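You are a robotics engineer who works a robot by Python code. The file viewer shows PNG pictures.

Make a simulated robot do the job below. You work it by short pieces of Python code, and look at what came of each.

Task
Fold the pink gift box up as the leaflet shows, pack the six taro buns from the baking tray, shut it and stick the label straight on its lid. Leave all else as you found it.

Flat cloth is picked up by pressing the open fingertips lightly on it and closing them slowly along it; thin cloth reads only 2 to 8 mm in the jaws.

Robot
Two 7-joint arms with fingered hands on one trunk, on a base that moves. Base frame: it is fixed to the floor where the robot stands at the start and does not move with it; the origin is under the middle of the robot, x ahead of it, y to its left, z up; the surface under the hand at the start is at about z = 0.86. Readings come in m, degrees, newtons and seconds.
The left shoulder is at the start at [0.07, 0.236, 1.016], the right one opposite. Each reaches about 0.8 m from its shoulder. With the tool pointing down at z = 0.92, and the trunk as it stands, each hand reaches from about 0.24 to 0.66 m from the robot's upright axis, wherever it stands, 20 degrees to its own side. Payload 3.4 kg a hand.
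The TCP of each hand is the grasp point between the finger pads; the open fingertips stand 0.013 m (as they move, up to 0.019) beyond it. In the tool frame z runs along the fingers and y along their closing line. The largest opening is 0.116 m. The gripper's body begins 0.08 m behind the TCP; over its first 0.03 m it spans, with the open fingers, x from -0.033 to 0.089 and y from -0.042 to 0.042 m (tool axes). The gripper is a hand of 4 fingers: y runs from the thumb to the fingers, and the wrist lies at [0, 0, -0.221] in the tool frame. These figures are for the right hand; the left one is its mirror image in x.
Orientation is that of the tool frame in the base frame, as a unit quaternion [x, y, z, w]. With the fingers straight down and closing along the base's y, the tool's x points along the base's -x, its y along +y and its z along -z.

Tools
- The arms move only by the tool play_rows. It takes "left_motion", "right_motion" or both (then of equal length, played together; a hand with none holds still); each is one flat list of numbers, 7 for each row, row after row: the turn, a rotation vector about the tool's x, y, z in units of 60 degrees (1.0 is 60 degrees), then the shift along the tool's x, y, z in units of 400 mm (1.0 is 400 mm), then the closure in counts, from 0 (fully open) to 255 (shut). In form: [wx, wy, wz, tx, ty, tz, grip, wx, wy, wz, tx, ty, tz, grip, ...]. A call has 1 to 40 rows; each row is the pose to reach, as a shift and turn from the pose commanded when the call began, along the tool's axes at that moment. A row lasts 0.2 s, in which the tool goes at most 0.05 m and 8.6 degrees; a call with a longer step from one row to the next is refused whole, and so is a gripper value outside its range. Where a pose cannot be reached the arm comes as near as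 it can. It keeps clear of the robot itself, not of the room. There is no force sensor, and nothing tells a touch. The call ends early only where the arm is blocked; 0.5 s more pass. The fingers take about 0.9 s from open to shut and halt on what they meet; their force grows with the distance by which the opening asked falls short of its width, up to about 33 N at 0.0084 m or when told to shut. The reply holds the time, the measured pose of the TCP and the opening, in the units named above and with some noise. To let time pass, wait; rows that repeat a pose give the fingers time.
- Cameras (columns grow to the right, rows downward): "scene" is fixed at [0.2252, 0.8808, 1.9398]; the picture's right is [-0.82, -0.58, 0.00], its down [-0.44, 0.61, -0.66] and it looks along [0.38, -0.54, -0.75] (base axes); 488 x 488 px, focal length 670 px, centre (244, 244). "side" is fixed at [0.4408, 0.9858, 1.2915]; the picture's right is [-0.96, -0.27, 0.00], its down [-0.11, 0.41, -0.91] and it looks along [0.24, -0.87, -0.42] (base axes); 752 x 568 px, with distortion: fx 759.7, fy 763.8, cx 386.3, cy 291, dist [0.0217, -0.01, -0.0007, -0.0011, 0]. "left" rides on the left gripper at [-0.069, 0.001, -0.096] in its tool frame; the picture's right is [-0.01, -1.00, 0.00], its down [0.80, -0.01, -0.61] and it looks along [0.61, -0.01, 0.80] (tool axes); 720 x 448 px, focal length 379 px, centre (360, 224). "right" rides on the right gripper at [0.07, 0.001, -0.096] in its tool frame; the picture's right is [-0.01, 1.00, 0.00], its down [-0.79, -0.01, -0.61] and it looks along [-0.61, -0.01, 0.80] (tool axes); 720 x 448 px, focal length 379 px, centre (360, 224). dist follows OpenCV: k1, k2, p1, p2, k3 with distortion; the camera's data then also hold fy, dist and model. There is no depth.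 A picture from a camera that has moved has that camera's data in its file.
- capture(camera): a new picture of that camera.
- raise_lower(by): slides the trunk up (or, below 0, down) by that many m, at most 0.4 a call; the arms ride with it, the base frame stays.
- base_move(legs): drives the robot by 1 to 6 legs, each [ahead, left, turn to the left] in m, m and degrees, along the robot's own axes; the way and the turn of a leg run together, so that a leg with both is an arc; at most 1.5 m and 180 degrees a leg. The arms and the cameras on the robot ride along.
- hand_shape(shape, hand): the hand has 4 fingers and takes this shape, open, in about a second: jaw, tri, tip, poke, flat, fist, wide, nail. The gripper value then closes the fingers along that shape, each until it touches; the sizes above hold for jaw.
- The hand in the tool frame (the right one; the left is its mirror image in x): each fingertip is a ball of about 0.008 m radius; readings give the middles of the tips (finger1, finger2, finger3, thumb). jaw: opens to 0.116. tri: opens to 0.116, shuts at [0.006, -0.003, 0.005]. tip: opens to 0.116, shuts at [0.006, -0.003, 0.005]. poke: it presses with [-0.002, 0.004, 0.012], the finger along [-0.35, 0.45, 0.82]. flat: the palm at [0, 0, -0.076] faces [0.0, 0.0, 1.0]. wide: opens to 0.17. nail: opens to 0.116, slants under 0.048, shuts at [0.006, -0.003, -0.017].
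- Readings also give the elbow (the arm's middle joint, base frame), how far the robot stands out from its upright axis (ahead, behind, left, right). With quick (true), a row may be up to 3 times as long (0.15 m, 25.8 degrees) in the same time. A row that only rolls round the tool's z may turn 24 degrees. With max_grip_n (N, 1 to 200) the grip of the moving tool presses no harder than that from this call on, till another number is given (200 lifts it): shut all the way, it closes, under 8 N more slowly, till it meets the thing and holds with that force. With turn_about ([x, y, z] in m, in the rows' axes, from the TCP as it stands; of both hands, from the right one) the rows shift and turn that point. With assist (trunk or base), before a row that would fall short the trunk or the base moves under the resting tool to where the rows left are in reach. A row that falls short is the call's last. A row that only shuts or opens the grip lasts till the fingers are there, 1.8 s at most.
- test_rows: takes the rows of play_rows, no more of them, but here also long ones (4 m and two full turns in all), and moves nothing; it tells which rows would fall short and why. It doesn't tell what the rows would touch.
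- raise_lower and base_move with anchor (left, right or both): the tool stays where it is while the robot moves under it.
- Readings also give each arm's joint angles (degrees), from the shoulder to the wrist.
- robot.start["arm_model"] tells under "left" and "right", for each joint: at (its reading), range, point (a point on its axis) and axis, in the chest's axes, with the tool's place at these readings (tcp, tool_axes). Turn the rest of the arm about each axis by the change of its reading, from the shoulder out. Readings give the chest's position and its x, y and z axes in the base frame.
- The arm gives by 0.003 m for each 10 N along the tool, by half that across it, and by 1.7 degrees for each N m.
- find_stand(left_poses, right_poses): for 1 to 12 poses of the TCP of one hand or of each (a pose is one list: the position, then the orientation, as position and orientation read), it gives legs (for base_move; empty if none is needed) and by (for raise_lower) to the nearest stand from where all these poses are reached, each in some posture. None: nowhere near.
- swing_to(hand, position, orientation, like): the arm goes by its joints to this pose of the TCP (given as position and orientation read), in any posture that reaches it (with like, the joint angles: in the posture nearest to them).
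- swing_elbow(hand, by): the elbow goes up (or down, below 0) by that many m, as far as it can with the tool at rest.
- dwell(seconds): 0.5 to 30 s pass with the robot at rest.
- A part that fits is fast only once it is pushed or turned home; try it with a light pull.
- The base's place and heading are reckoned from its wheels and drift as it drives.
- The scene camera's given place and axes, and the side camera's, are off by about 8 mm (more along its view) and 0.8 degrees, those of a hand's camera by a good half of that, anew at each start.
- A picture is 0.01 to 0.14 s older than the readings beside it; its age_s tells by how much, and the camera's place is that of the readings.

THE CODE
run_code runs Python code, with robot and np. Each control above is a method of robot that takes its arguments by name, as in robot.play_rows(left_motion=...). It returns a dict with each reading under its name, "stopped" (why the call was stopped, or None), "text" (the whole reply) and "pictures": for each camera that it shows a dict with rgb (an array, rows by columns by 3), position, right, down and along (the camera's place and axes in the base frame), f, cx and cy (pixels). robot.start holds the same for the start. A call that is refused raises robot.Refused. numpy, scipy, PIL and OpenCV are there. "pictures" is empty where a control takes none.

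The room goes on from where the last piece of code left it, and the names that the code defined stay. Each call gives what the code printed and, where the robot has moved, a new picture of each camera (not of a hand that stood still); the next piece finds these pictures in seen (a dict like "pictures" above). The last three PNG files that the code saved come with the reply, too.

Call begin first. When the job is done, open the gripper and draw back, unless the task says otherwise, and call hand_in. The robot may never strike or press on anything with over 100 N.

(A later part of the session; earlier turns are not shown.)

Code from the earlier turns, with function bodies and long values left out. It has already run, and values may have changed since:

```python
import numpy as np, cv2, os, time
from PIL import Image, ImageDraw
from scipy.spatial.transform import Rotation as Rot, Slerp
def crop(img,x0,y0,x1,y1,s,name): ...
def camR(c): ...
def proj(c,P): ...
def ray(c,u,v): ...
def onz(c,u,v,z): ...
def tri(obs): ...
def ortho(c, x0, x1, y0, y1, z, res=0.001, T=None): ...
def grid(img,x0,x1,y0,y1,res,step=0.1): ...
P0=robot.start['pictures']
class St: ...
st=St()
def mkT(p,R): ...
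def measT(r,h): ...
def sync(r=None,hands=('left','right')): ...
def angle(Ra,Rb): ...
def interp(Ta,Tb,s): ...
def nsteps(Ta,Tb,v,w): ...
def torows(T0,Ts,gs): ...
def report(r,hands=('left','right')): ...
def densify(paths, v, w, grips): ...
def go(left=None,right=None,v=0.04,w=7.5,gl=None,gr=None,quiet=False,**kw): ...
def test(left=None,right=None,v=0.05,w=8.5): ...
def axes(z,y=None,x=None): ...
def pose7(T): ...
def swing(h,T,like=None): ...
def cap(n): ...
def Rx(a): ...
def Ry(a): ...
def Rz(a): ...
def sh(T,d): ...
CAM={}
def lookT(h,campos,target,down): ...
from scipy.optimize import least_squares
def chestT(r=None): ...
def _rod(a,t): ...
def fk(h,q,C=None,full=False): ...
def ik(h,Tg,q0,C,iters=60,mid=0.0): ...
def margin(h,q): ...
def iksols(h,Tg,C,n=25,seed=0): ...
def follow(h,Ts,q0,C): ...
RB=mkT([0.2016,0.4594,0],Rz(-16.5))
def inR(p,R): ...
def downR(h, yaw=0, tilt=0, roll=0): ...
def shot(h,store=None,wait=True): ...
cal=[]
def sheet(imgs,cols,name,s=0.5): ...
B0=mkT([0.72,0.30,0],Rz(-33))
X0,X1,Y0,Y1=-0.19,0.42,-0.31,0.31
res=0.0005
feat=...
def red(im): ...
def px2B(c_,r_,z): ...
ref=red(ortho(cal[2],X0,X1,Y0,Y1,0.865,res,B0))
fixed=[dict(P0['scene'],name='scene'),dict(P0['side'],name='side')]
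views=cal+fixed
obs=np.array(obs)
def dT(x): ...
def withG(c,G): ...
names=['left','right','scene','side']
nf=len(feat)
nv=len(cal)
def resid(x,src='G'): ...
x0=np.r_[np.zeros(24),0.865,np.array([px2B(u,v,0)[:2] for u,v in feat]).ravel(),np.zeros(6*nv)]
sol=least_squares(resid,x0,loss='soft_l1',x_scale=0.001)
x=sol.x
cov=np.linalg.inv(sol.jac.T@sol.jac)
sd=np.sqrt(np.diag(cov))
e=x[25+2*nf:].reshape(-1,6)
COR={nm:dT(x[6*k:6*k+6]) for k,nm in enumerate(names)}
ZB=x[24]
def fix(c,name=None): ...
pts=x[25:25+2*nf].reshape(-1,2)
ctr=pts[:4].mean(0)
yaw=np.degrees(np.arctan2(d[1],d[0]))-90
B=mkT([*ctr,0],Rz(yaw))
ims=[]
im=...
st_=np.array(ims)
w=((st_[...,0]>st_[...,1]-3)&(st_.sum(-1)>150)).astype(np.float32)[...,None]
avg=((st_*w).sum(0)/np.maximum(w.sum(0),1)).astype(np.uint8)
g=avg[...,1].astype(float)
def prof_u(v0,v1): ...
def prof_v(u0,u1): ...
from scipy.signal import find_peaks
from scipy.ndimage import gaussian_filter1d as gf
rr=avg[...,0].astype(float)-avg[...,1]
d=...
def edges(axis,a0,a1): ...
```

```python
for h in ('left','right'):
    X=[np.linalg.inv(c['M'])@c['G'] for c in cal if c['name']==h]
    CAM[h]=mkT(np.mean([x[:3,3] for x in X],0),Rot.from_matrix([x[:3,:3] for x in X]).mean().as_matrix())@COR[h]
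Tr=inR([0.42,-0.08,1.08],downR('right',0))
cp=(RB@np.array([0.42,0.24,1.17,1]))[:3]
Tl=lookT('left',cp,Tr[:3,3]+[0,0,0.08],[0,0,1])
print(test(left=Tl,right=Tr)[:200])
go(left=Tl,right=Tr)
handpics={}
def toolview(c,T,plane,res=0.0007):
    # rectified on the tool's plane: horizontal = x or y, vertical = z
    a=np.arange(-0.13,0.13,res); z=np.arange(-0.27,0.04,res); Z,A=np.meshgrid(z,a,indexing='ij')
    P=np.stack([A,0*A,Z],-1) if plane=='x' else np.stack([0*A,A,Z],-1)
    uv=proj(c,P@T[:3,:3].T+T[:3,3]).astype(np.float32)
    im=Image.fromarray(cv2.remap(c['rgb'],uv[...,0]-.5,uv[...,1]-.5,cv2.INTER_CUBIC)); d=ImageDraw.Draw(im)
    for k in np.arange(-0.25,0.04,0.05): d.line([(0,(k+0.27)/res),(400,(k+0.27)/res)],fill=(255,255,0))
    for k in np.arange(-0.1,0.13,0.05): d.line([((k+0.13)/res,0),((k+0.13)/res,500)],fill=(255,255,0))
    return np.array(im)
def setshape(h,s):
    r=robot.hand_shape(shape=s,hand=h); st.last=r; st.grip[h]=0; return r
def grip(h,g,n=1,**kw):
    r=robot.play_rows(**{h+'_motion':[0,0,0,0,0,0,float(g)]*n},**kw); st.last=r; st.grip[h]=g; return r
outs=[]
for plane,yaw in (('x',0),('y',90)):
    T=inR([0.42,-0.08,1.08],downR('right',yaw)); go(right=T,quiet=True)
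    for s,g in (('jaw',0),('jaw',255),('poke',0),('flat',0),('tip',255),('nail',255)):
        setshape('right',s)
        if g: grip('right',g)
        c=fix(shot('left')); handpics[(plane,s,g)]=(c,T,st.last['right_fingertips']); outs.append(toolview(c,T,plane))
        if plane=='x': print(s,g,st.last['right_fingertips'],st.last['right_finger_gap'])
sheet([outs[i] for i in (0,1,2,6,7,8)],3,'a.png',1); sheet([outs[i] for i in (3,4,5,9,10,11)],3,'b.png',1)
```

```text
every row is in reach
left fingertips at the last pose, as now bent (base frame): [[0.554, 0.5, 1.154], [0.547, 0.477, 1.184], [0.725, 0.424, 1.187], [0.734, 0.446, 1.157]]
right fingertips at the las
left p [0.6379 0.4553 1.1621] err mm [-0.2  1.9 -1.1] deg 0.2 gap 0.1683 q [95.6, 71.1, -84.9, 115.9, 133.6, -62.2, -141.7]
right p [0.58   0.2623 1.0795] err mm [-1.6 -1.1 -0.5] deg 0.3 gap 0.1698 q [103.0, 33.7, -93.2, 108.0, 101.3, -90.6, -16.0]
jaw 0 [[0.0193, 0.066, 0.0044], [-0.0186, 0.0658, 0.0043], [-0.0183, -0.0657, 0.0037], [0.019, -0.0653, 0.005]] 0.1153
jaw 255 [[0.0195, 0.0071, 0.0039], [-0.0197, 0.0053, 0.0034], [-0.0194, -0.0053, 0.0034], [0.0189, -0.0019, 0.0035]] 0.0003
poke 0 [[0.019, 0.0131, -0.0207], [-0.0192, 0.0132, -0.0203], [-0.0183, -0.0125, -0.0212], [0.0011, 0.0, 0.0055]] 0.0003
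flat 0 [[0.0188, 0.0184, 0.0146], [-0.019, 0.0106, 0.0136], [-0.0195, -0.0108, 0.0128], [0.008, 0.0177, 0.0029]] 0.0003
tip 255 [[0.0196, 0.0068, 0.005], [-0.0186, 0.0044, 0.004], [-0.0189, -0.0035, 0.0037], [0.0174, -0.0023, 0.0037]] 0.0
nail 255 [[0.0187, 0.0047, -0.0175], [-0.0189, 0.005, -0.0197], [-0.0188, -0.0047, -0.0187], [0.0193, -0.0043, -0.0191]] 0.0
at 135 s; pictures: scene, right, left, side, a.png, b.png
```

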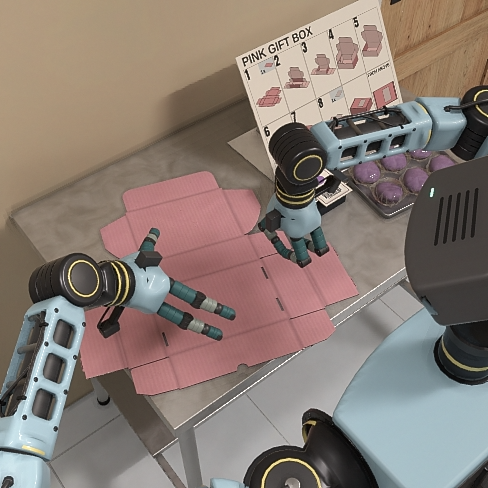

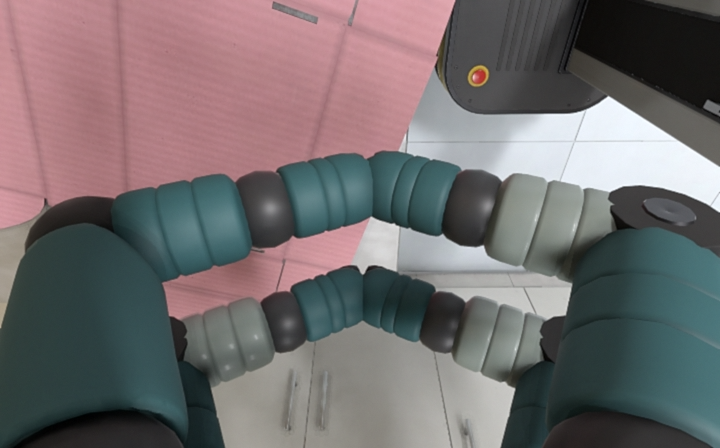

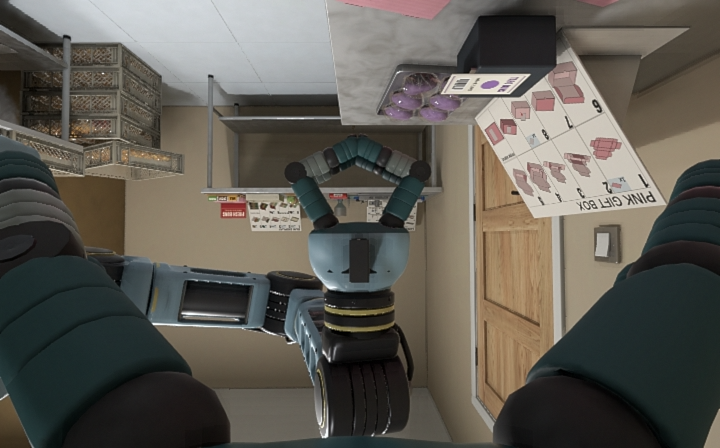

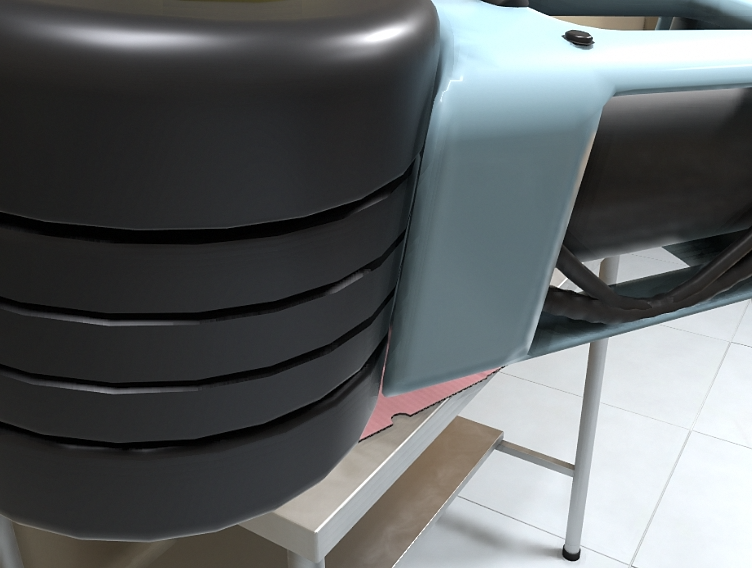

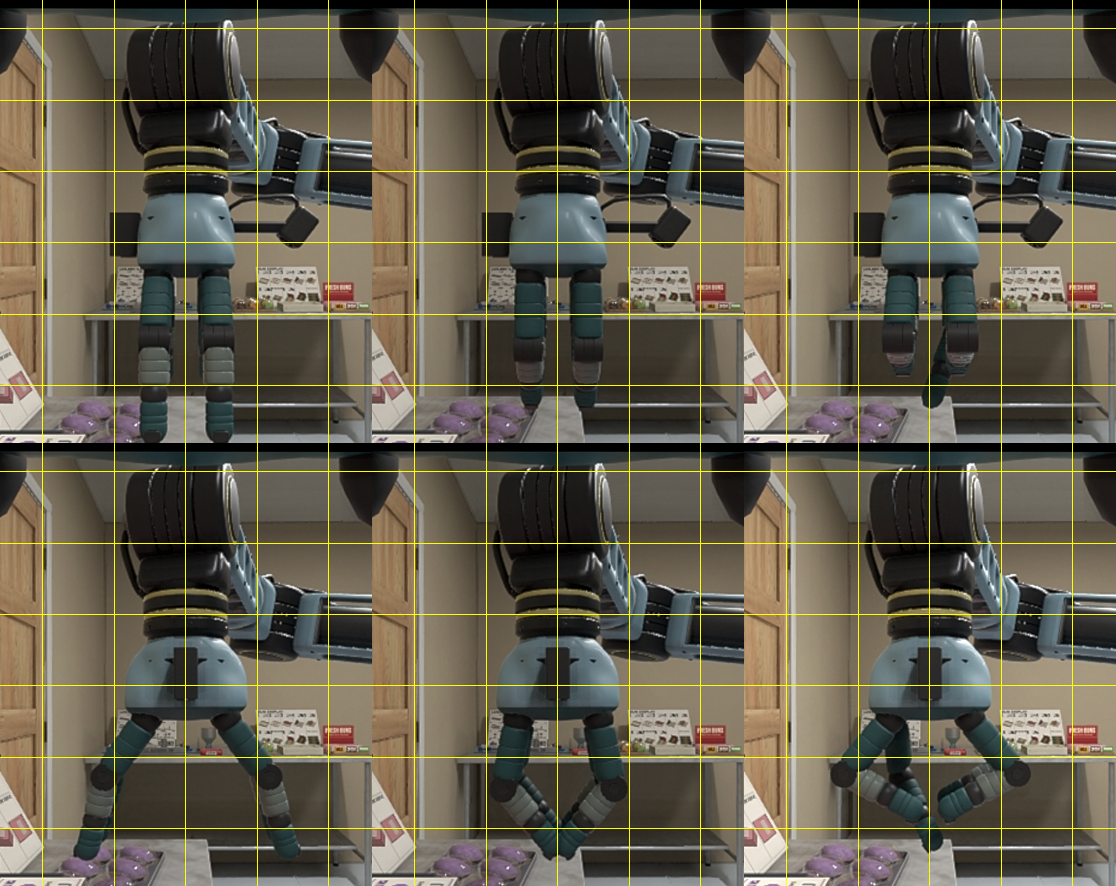

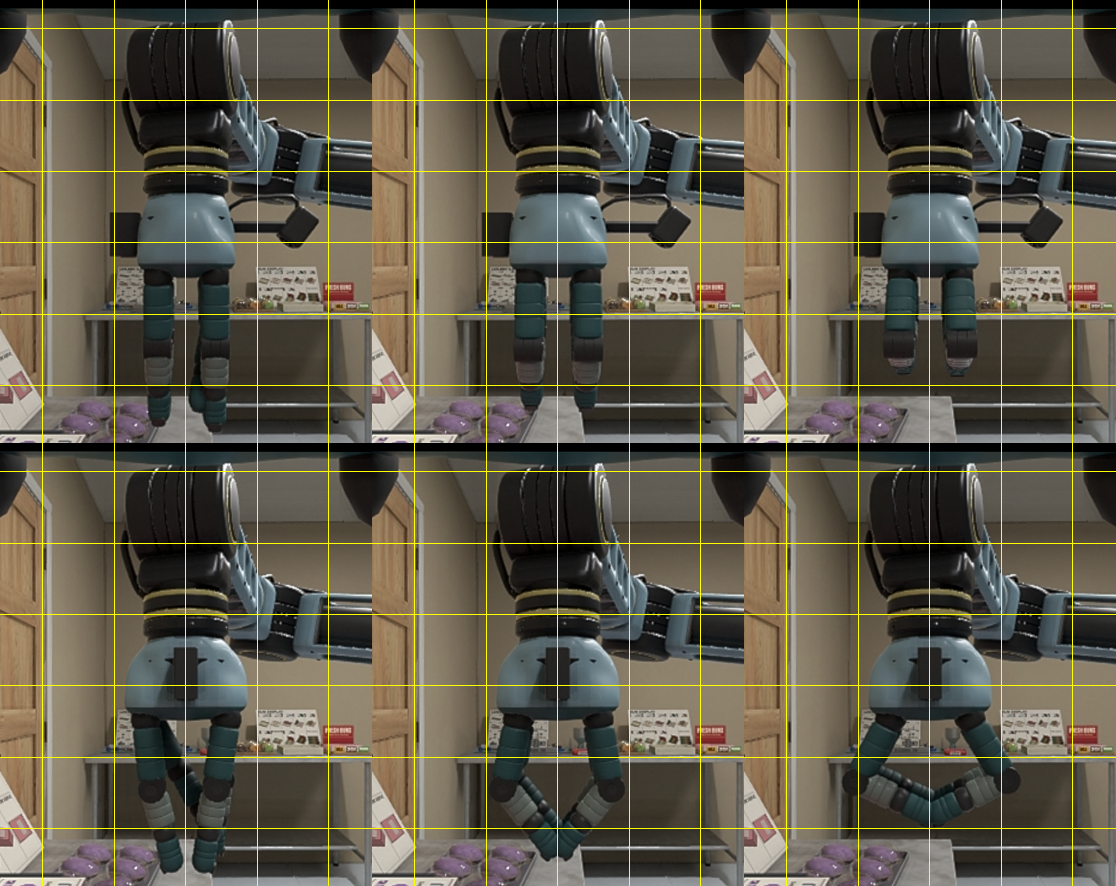

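```python
lib4=r'''
from matplotlib.path import Path as _P
''' if False else r'''
TH=0.003
def mir(p,su=1,sv=1): return [(a*su,b*sv) for a,b in p]
_ear=[(0.0823,0.120),(0.0823,0.191),(0.086,0.1947),(0.134,0.1947),(0.146,0.171),(0.1497,0.120)]
_dust=[(0.1535,0.1118),(0.155,0.119),(0.160,0.1305),(0.169,0.142),(0.1805,0.153),(0.2005,0.1662),(0.219,0.1757),(0.277,0.1757),(0.299,0.1118)]
_side=[(-0.0803,0.123),(-0.0803,0.196),(0.0803,0.196),(0.0803,0.123)]
_sp=[(-0.076,0.196),(-0.076,0.203),(0.076,0.203),(0.076,0.196)]
_in=[(-0.076,0.203),(-0.0732,0.274),(-0.056,0.274),(-0.055,0.2765),(-0.029,0.2765),(-0.028,0.274),(0.028,0.274),(0.029,0.2765),(0.055,0.2765),(0.056,0.274),(0.0732,0.274),(0.076,0.203)]
PAN={'base':(None,None,None,[(-0.0793,-0.123),(-0.0793,0.123),(0.0793,0.123),(0.0793,-0.123)]),
 'F':('base',(-0.0793,0),(-1,0),[(-0.0793,-0.12),(-0.1518,-0.12),(-0.1518,-0.0105),(-0.1445,-0.0075),(-0.1413,0),(-0.1445,0.0075),(-0.1518,0.0105),(-0.1518,0.12),(-0.0793,0.12)]),
 'K':('base',(0.0793,0),(1,0),[(0.0793,-0.12),(0.151,-0.12),(0.151,0.12),(0.0793,0.12)]),
 'LID':('K',(0.151,0),(1,0),[(0.151,-0.1118),(0.3055,-0.1118),(0.3055,0.1118),(0.151,0.1118)]),
 'TUCK':('LID',(0.3055,0),(1,0),[(0.3055,-0.1075),(0.353,-0.1075),(0.3635,-0.105),(0.371,-0.0975),(0.3733,-0.087),(0.3733,0.087),(0.371,0.0975),(0.3635,0.105),(0.353,0.1075),(0.3055,0.1075)])}
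for n_,s_ in (('L',1),('R',-1)):
    PAN['F'+n_]=('F',(0,0.12*s_),(0,s_),mir(_ear,-1,s_)); PAN['K'+n_]=('K',(0,0.12*s_),(0,s_),mir(_ear,1,s_))
    PAN['D'+n_]=('LID',(0,0.1118*s_),(0,s_),mir(_dust,1,s_)); PAN['S'+n_]=('base',(0,0.123*s_),(0,s_),mir(_side,1,s_))
    PAN['P'+n_]=('S'+n_,(0,0.196*s_),(0,s_),mir(_sp,1,s_)); PAN['I'+n_]=('P'+n_,(0,0.203*s_),(0,s_),mir(_in,1,s_))
SLOTS=[[(a*0.026,b*0.1145),(a*0.0575,b*0.1145),(a*0.0575,b*0.119),(a*0.026,b*0.119)] for a in (1,-1) for b in (1,-1)]
HZ=-0.0015   # hinge axis below the top face
def boxT(s):
    return mkT([s['x'],s['y'],s.get('z',ZB)],Rz(s['yaw'])@Ry(s.get('pitch',0))@Rx(s.get('roll',0)))
def panels(s):
    out={'base':boxT(s)}
    for k,(par,hp,od,poly) in PAN.items():
        if par is None: continue
        ax=np.array([od[1],-od[0],0.]); R=_rod(ax,np.radians(s.get(k,0))); p=np.array([hp[0],hp[1],HZ])
        out[k]=out[par]@mkT(p-R@p,R)
    return out
def ap(T,p): return np.asarray(p,float)@T[:3,:3].T+T[:3,3]
def ppt(s,k,u,v,w=0): return ap(panels(s)[k],[u,v,w])
def overlay(c,s,scale=2,flip=None,extra=None,only=None,box=None):
    im=cv2.resize(c['rgb'],None,fx=scale,fy=scale,interpolation=cv2.INTER_CUBIC).copy(); Ts=panels(s); R=camR(c)
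    def draw(P,col,closed=True):
        P=np.array(P); n=len(P)
        for i in range(n if closed else n-1):
            seg=np.linspace(P[i],P[(i+1)%n],8); seg=seg[((seg-c['position'])@R[:,2])>0.03]
            if len(seg)<2: continue
            uv=proj(c,seg)*scale-0.5
            if np.abs(uv).max()<1e4: cv2.polylines(im,[np.round(uv*16).astype(np.int32)],False,col,1,cv2.LINE_AA,4)
    for k,(par,hp,od,poly) in PAN.items():
        if only is None or k in only: draw(ap(Ts[k],np.c_[poly,np.zeros(len(poly))]),(0,200,0) if k[0] in 'bFKL' else (0,60,255))
    for p in SLOTS: draw(ap(Ts['base'],np.c_[p,np.zeros(4)]),(255,255,0))
    for P in extra or []: draw(P,(255,0,0),False)
    if flip is None: flip=c.get('name') in ('left','right') and c['down'][2]>0
    if box is not None: im=im[box[1]*scale:box[3]*scale,box[0]*scale:box[2]*scale]
    return im[::-1,::-1] if flip else im
def save(im,n): Image.fromarray(np.ascontiguousarray(im)).save(n)
# ---- hand as spheres (tool frame, right hand)
def _cap(a,b,r0,r1,n): return [(*(np.array(a)*(1-t)+np.array(b)*t),r0*(1-t)+r1*t) for t in np.linspace(0,1,n)]
def _finger(x,sy,tip,L1=0.050,L2=0.0465):
    k=np.array([x,0.025*sy,-0.081]); tip=np.array(tip,float); d=tip-k; D=min(np.linalg.norm(d),L1+L2-1e-4); e=d/np.linalg.norm(d)
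    a=(L1*L1-L2*L2+D*D)/(2*D); hh=np.sqrt(max(L1*L1-a*a,0)); o=np.array([0,sy,0.]); o-=e*(o@e); o/=np.linalg.norm(o); m=k+a*e+hh*o
    return _cap(k,m,0.011,0.0105,7)[:-1]+_cap(m,tip,0.0102,0.008,8)
def handS(h,shape='jaw',g=0):
    if shape=='jaw':
        y=0.066-0.058*g/255; z=0.005+0.005*np.sin(np.pi*g/255)
        if g>=250: y=0.0055; z=0.004
        tips=[(0.019,y,z),(-0.019,y,z),(-0.019,-y,z),(0.019,-y,z)]
    elif shape=='wide': tips=[(0.019,.094,-.013),(-0.019,.094,-.013),(-0.019,-.094,-.013),(0.019,-.094,-.013)]
    elif shape=='poke': tips=[(0.019,.013,-.0207),(-0.019,.013,-.0207),(-0.019,-.013,-.0207),(0.001,0,.0055)]
    elif shape=='flat': tips=[(0.019,.018,.014),(-0.019,.0106,.0135),(-0.019,-.0108,.013),(0.008,.0177,.003)]
    S=[]
    for (x,sy),t in zip(((0.019,1),(-0.019,1),(-0.019,-1),(0.019,-1)),tips): S+=_finger(x,sy,t)
    nf=len(S)
    for x in (-0.019,0,0.019):
        for y in (-0.028,-0.01,0.01,0.028):
            for z in (-0.092,-0.11): S.append((x,y,z,0.015))
    S+=[(0,0,z,0.033) for z in (-0.12,-0.14,-0.16,-0.18)]+[(0,0,-0.221,0.052)]
    S+=[(-0.043,0,z,0.012) for z in (-0.098,-0.113)]+[(0.045,0,-0.11,0.008),(0.06,0,-0.112,0.012),(0.078,0,-0.11,0.021)]
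    S=np.array(S)
    if h=='left': S[:,0]*=-1
    return S
def armS(h,q,C):
    T,P,A=fk(h,q,C,True)
    return np.array(_cap(P[5],P[3],0.04,0.05,9)[1:]+[(*P[3],0.06)]+_cap(P[3],P[1],0.05,0.06,6))
def worldS(S,T): return np.c_[ap(T,S[:,:3]),S[:,3]]
def _polyd(poly,p):
    a=np.array(poly); b=np.roll(a,-1,0); ab=b-a; d=p[:,None,:]-a[None]
    t=np.clip((d*ab).sum(-1)/(ab*ab).sum(-1),0,1); dist=np.linalg.norm(d-t[...,None]*ab,axis=-1).min(1)
    y=p[:,None,1]; cross=((a[:,1]>y)!=(b[:,1]>y))&(p[:,None,0]<ab[:,0]*(y-a[:,1])/np.where(ab[:,1]==0,1e-12,ab[:,1])+a[:,0])
    return np.where(cross.sum(1)%2==1,0,dist)
def boxdist(W,s):
    out={}
    for k,T in panels(s).items():
        l=(W[:,:3]-T[:3,3])@T[:3,:3]; d=np.hypot(_polyd(PAN[k][3],l[:,:2]),np.maximum(np.abs(l[:,2]+TH/2)-TH/2,0))-W[:,3]
        out[k]=(float(d.min()),int(d.argmin()))
    return out
OBST={}
def obstdist(W):
    out={}
    for k,(T,lo,hi) in OBST.items():
        l=(W[:,:3]-T[:3,3])@T[:3,:3]; d=np.linalg.norm(np.maximum(np.maximum(lo-l,l-hi),0),axis=1)-W[:,3]; out[k]=(float(d.min()),int(d.argmin()))
    return out
def ssdist(A,Bs): return float((np.linalg.norm(A[:,None,:3]-Bs[None,:,:3],axis=-1)-A[:,None,3]-Bs[None,:,3]).min())
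'''
open('lib4.py','w').write(lib4); exec(lib4)
box=dict(x=ctr[0],y=ctr[1],yaw=yaw if False else -34.657)
c=fix(cal[8]); save(overlay(c,box),'a.png')
TT0=mkT([0.61,0.54,0],Rz(-16.5))
ims=[np.array(grid(ortho(fix(c),-0.06,0.7,-0.8,0.08,ZB-0.003,0.0012,TT0),-0.06,0.7,-0.8,0.08,0.0012,0.05)) for c in (cal[0],fixed[0])]
sheet(ims,2,'b.png',1)
```

```text
at 135 s; pictures: a.png, b.png
```

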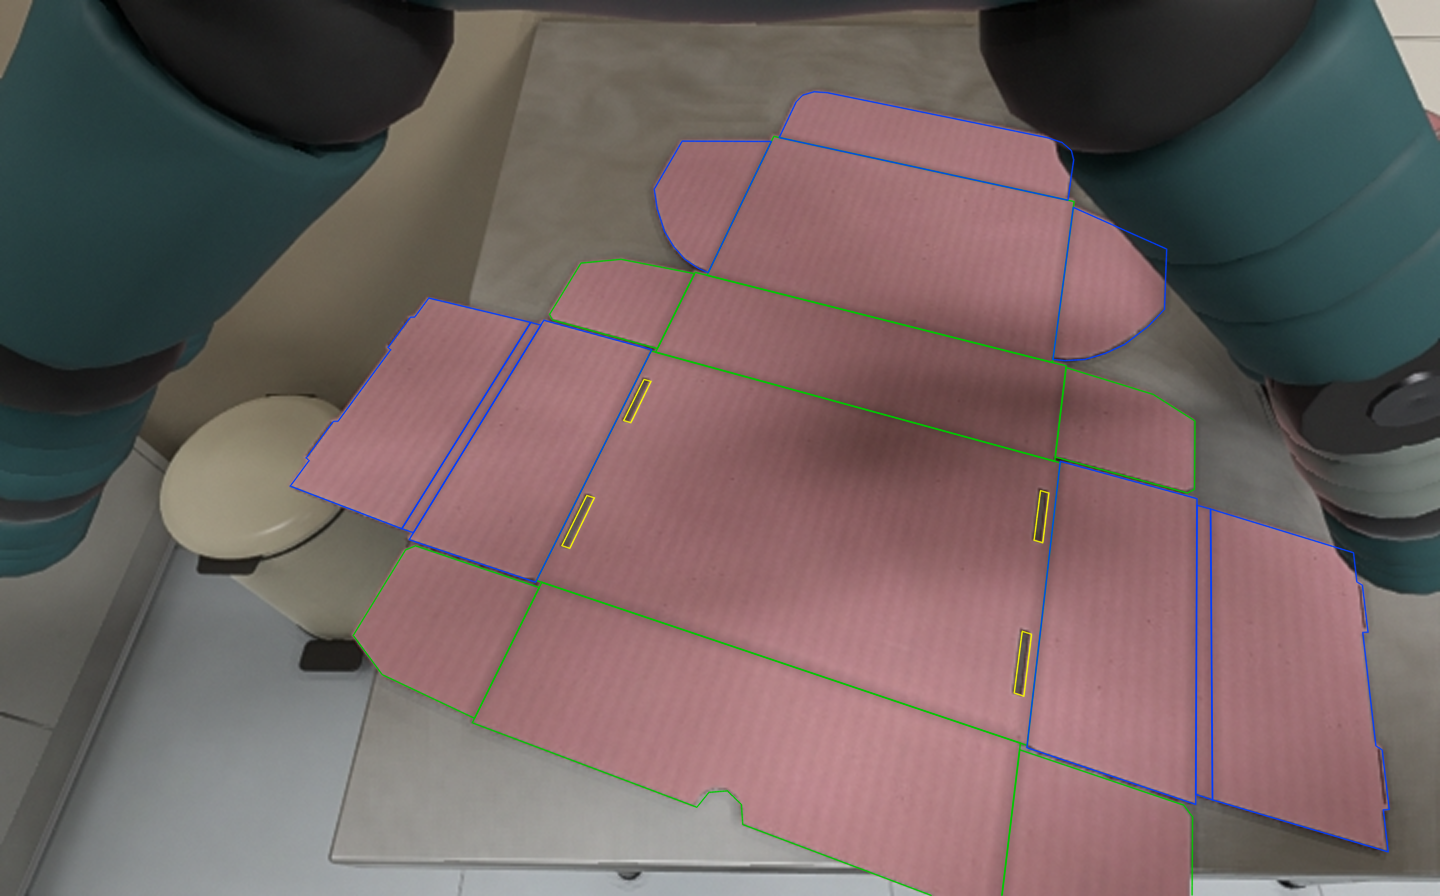

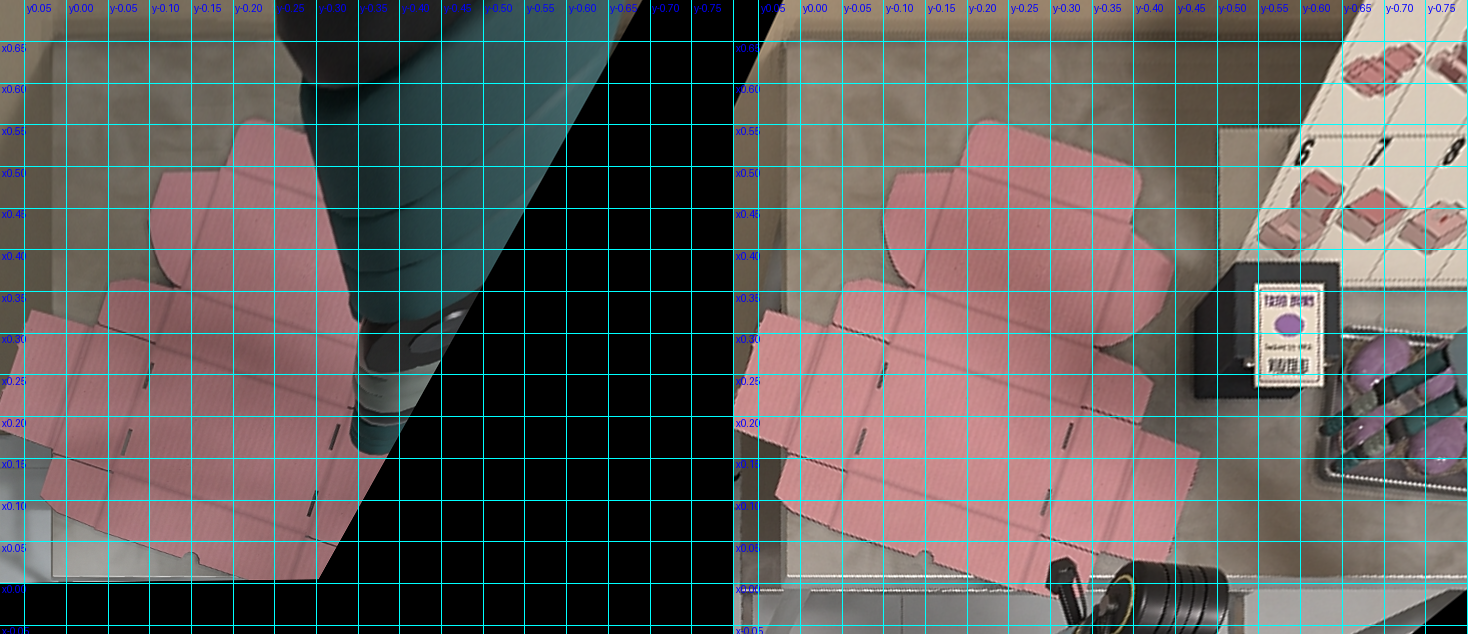

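```python
TT=TT0@mkT([0.008,0.016,0],np.eye(3)); ZT=ZB-0.003
OBST['table']=(TT,np.array([0,-1.06,ZT-0.035]),np.array([0.65,0,ZT]))
OBST['disp']=(TT,np.array([0.18,-0.61,ZT]),np.array([0.35,-0.485,0.95]))
OBST['leaflet']=(TT,np.array([0.34,-1.0,ZT]),np.array([0.55,-0.52,1.14]))
OBST['wall']=(TT,np.array([0.66,-2,0]),np.array([0.8,2,2.5]))
OBST['leg']=(TT,np.array([0.01,-0.05,0]),np.array([0.05,-0.01,ZT]))
def inB(p,R,s=None): return boxT(s or box)@mkT(p,R)
st.shape={'left':'wide','right':'nail'}
def setshape(h,s):
    r=robot.hand_shape(shape=s,hand=h); st.last=r; st.grip[h]=0; st.shape[h]=s; return r
setshape('right','jaw')
go(left=inR([0.36,0.36,1.10],downR('left',-50,-5)),quiet=True)
Th=inB([0.03,-0.01,0.013],downR('right',0))
r=go(right=[sh(Th,[0,0,0.1]),sh(Th,[0,0,0.012])])
for dz in (0.008,0.006,0.004,0.003,0.002,0.001,0,-0.001,-0.002,-0.003):
    r=go(right=sh(Th,[0,0,dz]),quiet=True); M=measT(r,'right'); t=np.array(r['right_fingertips'])
    print(dz,'err z %.1f'%((M[2,3]-st.cmd['right'][2,3])*1000),'tips z %.1f'%(t[:,2].mean()*1000),'|y| %.1f'%(np.abs(t[:,1]).mean()*1000),'tip world bottom %.4f'%(ap(M,t)[:,2].mean()-0.008),r['right_finger_gap'])
```

```text
right p [0.7346 0.2811 0.8876] err mm [-4.   2.   0.8] deg 0.4 gap 0.1154 q [79.0, 1.2, -98.5, 46.6, 87.6, -75.9, -25.6]
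0.008 err z 1.4 tips z 4.9 |y| 65.9 tip world bottom 0.8712 0.1154
0.006 err z 0.8 tips z 4.9 |y| 65.9 tip world bottom 0.8686 0.1154
0.004 err z 0.3 tips z 4.9 |y| 65.9 tip world bottom 0.8661 0.1154
0.003 err z -0.0 tips z 4.9 |y| 65.9 tip world bottom 0.8648 0.1154
0.002 err z 0.1 tips z 4.9 |y| 65.9 tip world bottom 0.8639 0.1154
0.001 err z 0.5 tips z 4.9 |y| 65.9 tip world bottom 0.8633 0.1154
0 err z 1.1 tips z 4.9 |y| 65.9 tip world bottom 0.8629 0.1154
-0.001 err z 1.1 tips z 4.9 |y| 65.9 tip world bottom 0.8619 0.1155
-0.002 err z 1.9 tips z 4.9 |y| 65.9 tip world bottom 0.8617 0.1156
-0.003 err z 2.8 tips z 4.9 |y| 65.9 tip world bottom 0.8616 0.1161
at 149 s; pictures: scene, right, left, side
```

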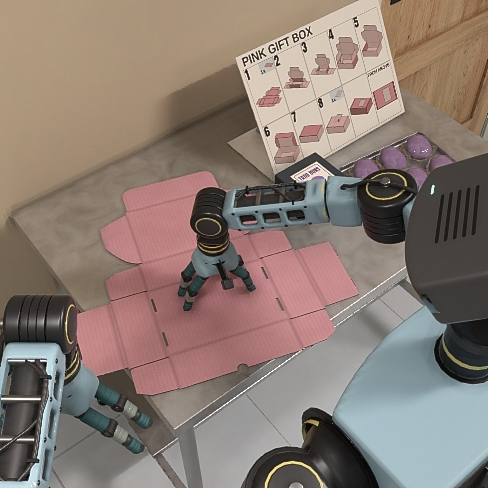

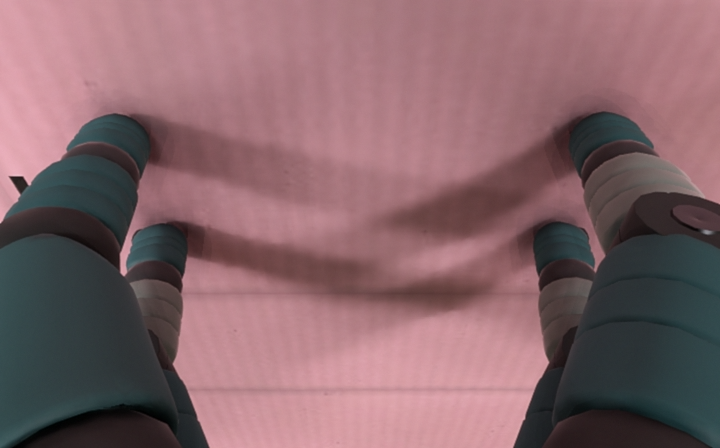

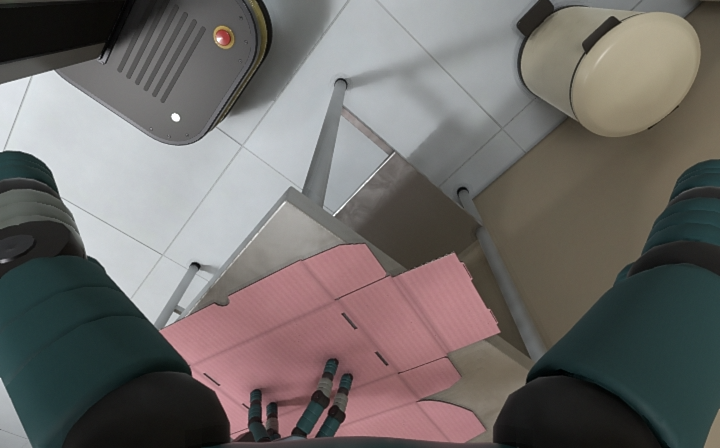

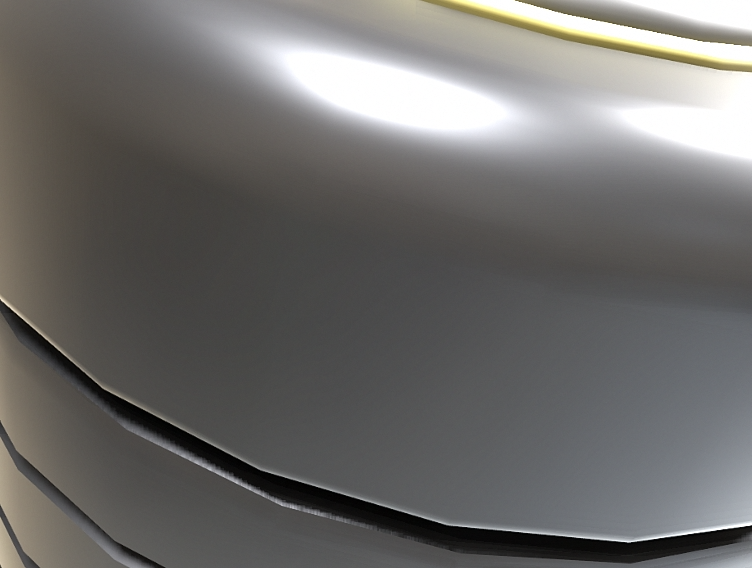

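```python
def boxat(a,b,yaw,s=None):
    p=ap(TT,[a,b,0]); d=dict(s or {}); d.update(x=p[0],y=p[1],yaw=yaw); return d
def inTT(s): return np.round(ap(np.linalg.inv(TT),[s['x'],s['y'],0])[:2],4)
print(inTT(box))
rel=np.linalg.inv(boxT(box))@st.cmd['right']
goal=boxat(0.06,-0.09,-16.5)
mid=boxat(0.14,-0.185,box['yaw'])
r=go(right=[boxT(mid)@rel,boxT(goal)@rel],v=0.008,w=1.5)
r=go(right=sh(st.cmd['right'],[0,0,0.02]),v=0.01)
setshape('right','wide')
r=go(right=inB([-0.08,-0.02,0.22],downR('right',0,-8),goal))
box=goal
cr=fix(shot('right')); save(overlay(cr,box),'a.png')
```

```text
[ 0.164  -0.2108]
right p [0.6779 0.4289 0.8751] err mm [-2.2 -2.7  3.3] deg 0.3 gap 0.1151 q [78.4, -12.3, -103.3, 53.0, 87.0, -74.5, -22.8]
right p [0.6776 0.4326 0.8909] err mm [-2.5  1.  -0.9] deg 0.1 gap 0.1161 q [80.2, -11.4, -102.0, 55.5, 87.3, -76.2, -21.8]
right p [0.571  0.4522 1.0799] err mm [-0.8 -1.1 -1.9] deg 0.2 gap 0.1694 q [97.8, -1.0, -86.8, 85.4, 105.3, -94.1, -2.9]
at 158 s; pictures: scene, right, side, a.png
```

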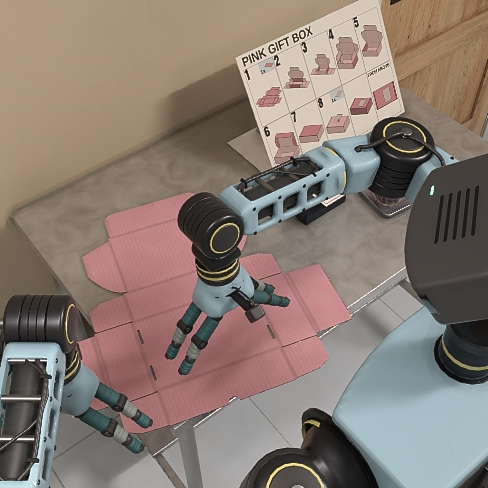

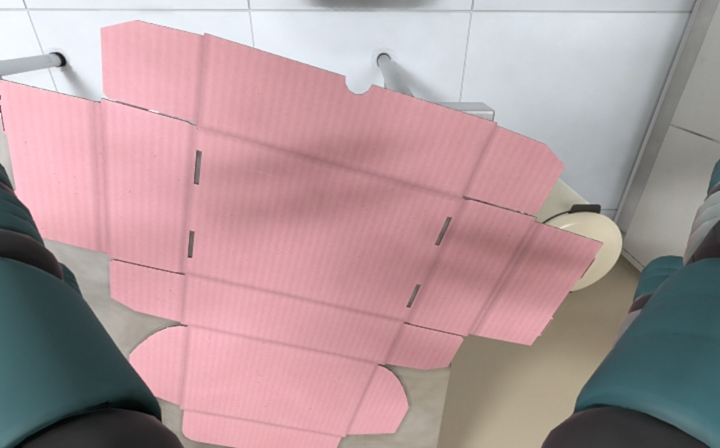

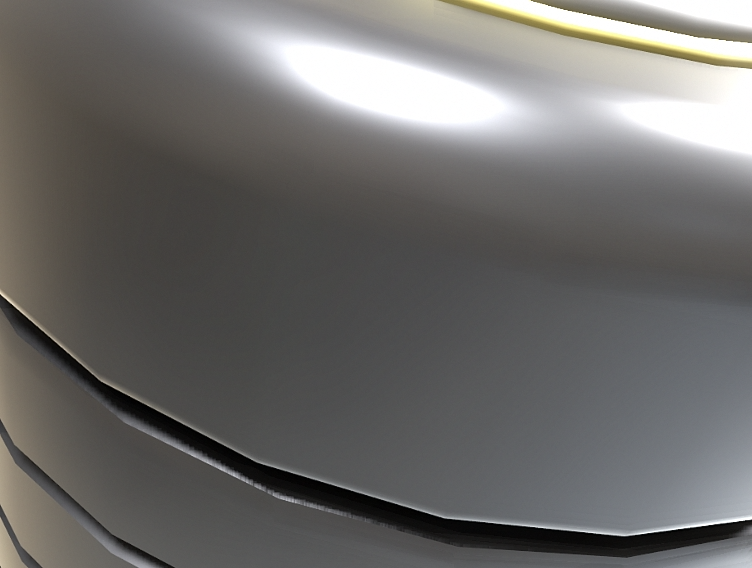

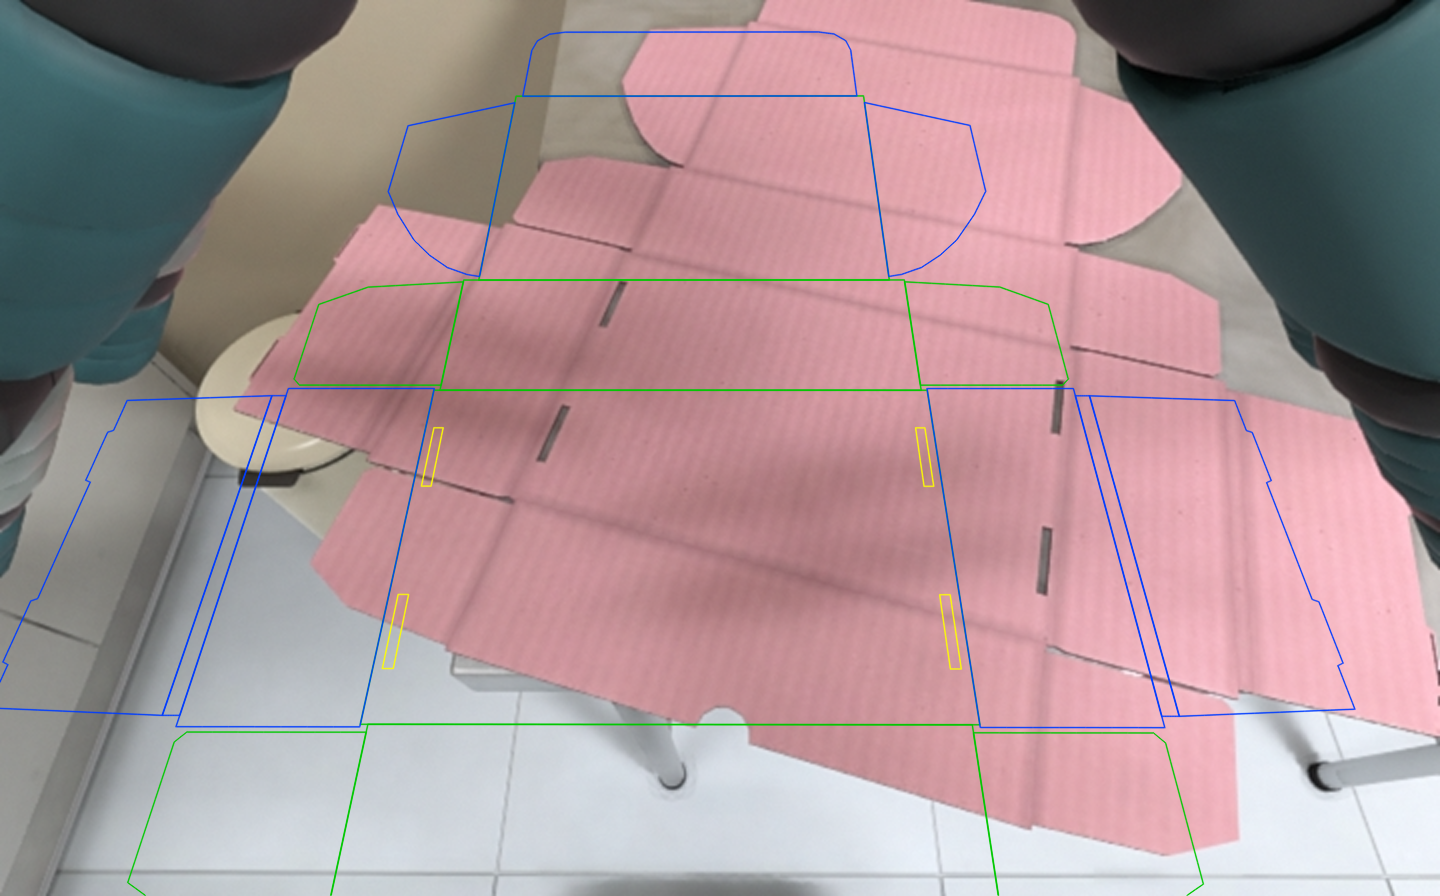

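```python
lib5=r'''
from scipy.ndimage import map_coordinates
def unflip(c,px,py,scale=2):
    flip=c.get('name') in ('left','right') and c['down'][2]>0
    H,W=c['rgb'].shape[:2]; u,v=px/scale,py/scale
    return (W-u,H-v) if flip else (u,v)
SC=dict(x=0.001,y=0.001,z=0.001)
def fitpts(s,free,picks,scale=2,verbose=True):
    def f(x):
        t=dict(s); t.update({k:s.get(k,ZB if k=='z' else 0)+x[i]*SC.get(k,1) for i,k in enumerate(free)}); Ts=panels(t)
        return np.concatenate([proj(c,ap(Ts[k],[u,v,HZ]))-unflip(c,px,py,scale) for c,k,u,v,px,py in picks]+[x*0.002]),t
    so=least_squares(lambda x:f(x)[0],np.zeros(len(free))); e,t=f(so.x)
    if verbose: print('fit',{k:round(float(t[k]),4 if k in SC else 1) for k in free},'res px',np.round(np.linalg.norm(e[:2*len(picks)].reshape(-1,2),axis=1),1))
    return t
def pinkness(rgb):
    f=rgb.astype(np.float32); R,G,Bl=f[...,0],f[...,1],f[...,2]
    p=(R-G)/(R+25)-0.8*np.clip((G-Bl)/(R+25),0,1)-1.5*np.clip((Bl-R*0.92)/(R+25),0,1)
    return p
_HINGE={}
for k,(par,hp,od,poly) in PAN.items():
    if par: _HINGE.setdefault(k,[]).append((np.array(hp),np.array(od))); _HINGE.setdefault(par,[]).append((np.array(hp),np.array(od)))
def samples(step=0.008):
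    out=[]
    for k,(par,hp,od,poly) in PAN.items():
        polys=[(poly,1)]+([(p,-1) for p in SLOTS] if k=='base' else [])
        for pl,sg in polys:
            a=np.array(pl); b=np.roll(a,-1,0); area=(a[:,0]*b[:,1]-a[:,1]*b[:,0]).sum()
            for p,q in zip(a,b):
                L=np.linalg.norm(q-p); t=(q-p)/L; nrm=np.array([t[1],-t[0]])*np.sign(area)*sg
                if L<0.004: continue
                m=max(1,int(L/step))
                for i in range(m): out.append((k,*(p+(q-p)*(i+.5)/m),*t,*nrm,sg))
    return out
SAMP=samples(); _SK=np.array([a[0] for a in SAMP]); _SA=np.array([a[1:] for a in SAMP],float)
def _pts(Ts,idx,w):
    P=np.zeros((len(idx),3))
    for k in set(_SK[idx]):
        m=_SK[idx]==k; P[m]=ap(Ts[k],np.c_[_SA[idx][m,:2],w[m]])
    return P
def visible(Ts,o,P,own):
    vis=np.ones(len(P),bool)
    for k,T in Ts.items():
        lo=(o-T[:3,3])@T[:3,:3]; lp=(P-T[:3,3])@T[:3,:3]; den=lo[2]-lp[:,2]
        t=(lo[2]-HZ)/np.where(np.abs(den)<1e-9,1e-9,den); X=lo+(lp-lo)*t[:,None]
        far=(1-t)*np.linalg.norm(lp-lo,axis=1)>0.005
        vis&=~((t>0)&far&(_polyd(PAN[k][3],X[:,:2])<0.001)&(own!=k))
    return vis
def occl(c):
    f=c['rgb'].astype(np.float32); m=((f[...,1]>f[...,0]*1.18+4)&(f[...,2]>f[...,0]*1.18+4)).astype(np.uint8)
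    m=cv2.morphologyEx(m,cv2.MORPH_OPEN,np.ones((3,3),np.uint8)); m=cv2.dilate(m,np.ones((7,7),np.uint8))
    for S in c.get('occ',[]):
        q=(S[:,:3]-c['position'])@camR(c)
        for (x,y,z),r in zip(q,S[:,3]):
            if z>r+0.005:
                uv=proj(c,c['position']+camR(c)@np.array([x,y,z]))
                if np.abs(uv).max()<3000: cv2.circle(m,(int(uv[0]),int(uv[1])),int(c['f']*r*1.15/z*np.linalg.norm([x,y,z])/z)+2,1,-1)
    return m
def refine(s,free,views,radii=(12,8,5,3,3),verbose=True,only=None):
    s=dict(s); maps=[(pinkness(c['rgb']),occl(c)) for c in views]; s0=dict(s)
    for R in radii:
        Ts=panels(s); data=[]
        for c,(pk,oc) in zip(views,maps):
            o=np.array(c['position']); idx=np.arange(len(SAMP))
            if only: idx=idx[np.isin(_SK,only)]
            side={k:((o-T[:3,3])@T[:3,2]) for k,T in Ts.items()}
            w=np.array([0 if side[k]>0 else -TH for k in _SK[idx]]); P=_pts(Ts,idx,w)
            Tn=np.array([Ts[k][:3,:2]@a for k,a in zip(_SK[idx],_SA[idx,2:4])]); Nn=np.array([Ts[k][:3,:2]@a for k,a in zip(_SK[idx],_SA[idx,4:6])])
            ok=((P-o)@camR(c)[:,2]>0.04)&visible(Ts,o,P,_SK[idx])&(np.array([abs(side[k]) for k in _SK[idx]])/np.linalg.norm(P-o,axis=1)>0.08)
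            uv=proj(c,P); tt=proj(c,P+Tn*1e-3)-uv; nn=proj(c,P+Nn*1e-3)-uv; n=np.c_[tt[:,1],-tt[:,0]]; n/=np.linalg.norm(n,axis=1)[:,None]+1e-12; n*=np.sign((n*nn).sum(1))[:,None]
            H,W=pk.shape; ok&=(uv[:,0]>3)&(uv[:,0]<W-3)&(uv[:,1]>3)&(uv[:,1]<H-3)
            idx,w,uv,n=idx[ok],w[ok],uv[ok],n[ok]
            if not len(idx): data.append(None); continue
            d=np.arange(-R-1.5,R+1.51,0.5); X=uv[:,None]+n[:,None]*d[None,:,None]
            pr=map_coordinates(pk,[X[...,1]-.5,X[...,0]-.5],order=1,mode='nearest'); om=map_coordinates(oc,[X[...,1]-.5,X[...,0]-.5],order=0,mode='nearest')
            g=pr[:,:-6]-pr[:,6:]; g[(pr[:,:-6]<0.14)|(pr[:,6:]>0.15)|(om[:,3:-3]>0)]=0; dd=d[3:-3]
            sc=g*(1-0.3*np.abs(dd)/R); j=sc.argmax(1); ar=np.arange(len(j)); good=g[ar,j]>0.09
            ww=np.clip(g-0.75*g[ar,j][:,None],0,None)*(np.abs(dd[None]-dd[j][:,None])<=2); off=(ww*dd).sum(1)/np.maximum(ww.sum(1),1e-9)
            data.append((c,idx[good],w[good],(uv+n*off[:,None])[good],n[good]) if good.any() else None)
        def f(x):
            t=dict(s); t.update({k:s.get(k,ZB if k=='z' else 0)+x[i]*SC.get(k,1) for i,k in enumerate(free)}); T2=panels(t)
            return np.concatenate([((proj(c,_pts(T2,idx,w))-tg)*n).sum(1) for c,idx,w,tg,n in filter(None,data)]+[x*0.05]),t
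        so=least_squares(lambda x:f(x)[0],np.zeros(len(free)),loss='cauchy',f_scale=max(0.8,R/4),max_nfev=15); e,s=f(so.x)
    if verbose:
        sd=np.sqrt(np.diag(np.linalg.inv(so.jac.T@so.jac)))
        print('refine',' '.join('%s=%.*f(%.1f)'%(k,4 if k in SC else 1,s[k],sd[i]) for i,k in enumerate(free)),'| n',len(e)-len(free),'med %.2f'%np.median(np.abs(e)))
    return s
def robotS(r=None):
    r=r or st.last; C=chestT(r); out=[]
    for h in ('left','right'):
        out+=[worldS(handS(h,st.shape[h] if st.shape[h] in ('jaw','wide','poke','flat') else 'jaw',st.grip[h]),measT(r,h)),armS(h,r[h+'_joint angles'],C)]
    return out
def look(h,wait=True):
    c=fix(shot(h,wait=wait)); c['occ']=robotS(); return c
'''
open('lib5.py','w').write(lib5); exec(lib5)
box=fitpts(box,['x','y','yaw'],[(cr,'base',0.042,0.1167,613,304),(cr,'base',-0.042,0.1167,553,433),(cr,'base',0.042,-0.1167,1058,406),(cr,'base',-0.042,-0.1167,1045,560)])
cr=look('right'); cl=look('left'); cs=look('scene')
for v in ([cr],[cl],[cs]): refine(box,['x','y','yaw'],v)
box=refine(box,['x','y','yaw','F','SL','IL','FR'],[cr,cl]); print(inTT(box))
save(overlay(cl,box),'a.png')
```

```text
fit {'x': 0.6968, 'y': 0.3715, 'yaw': -32.6} res px [0.3 0.6 0.2 0.4]
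refine x=0.6960(0.2) y=0.3720(0.2) yaw=-32.6(0.0) | n 117 med 0.37
refine x=0.6957(0.3) y=0.3705(0.2) yaw=-32.7(0.1) | n 85 med 0.29
refine x=0.6951(0.3) y=0.3714(0.3) yaw=-32.5(0.1) | n 167 med 0.29
refine x=0.6953(0.2) y=0.3716(0.2) yaw=-32.6(0.1) F=2.0(0.6) SL=1.4(0.9) IL=-0.1(2.1) FR=-2.1(0.6) | n 200 med 0.29
[ 0.1216 -0.1532]
at 160 s; pictures: scene, side, a.png
```

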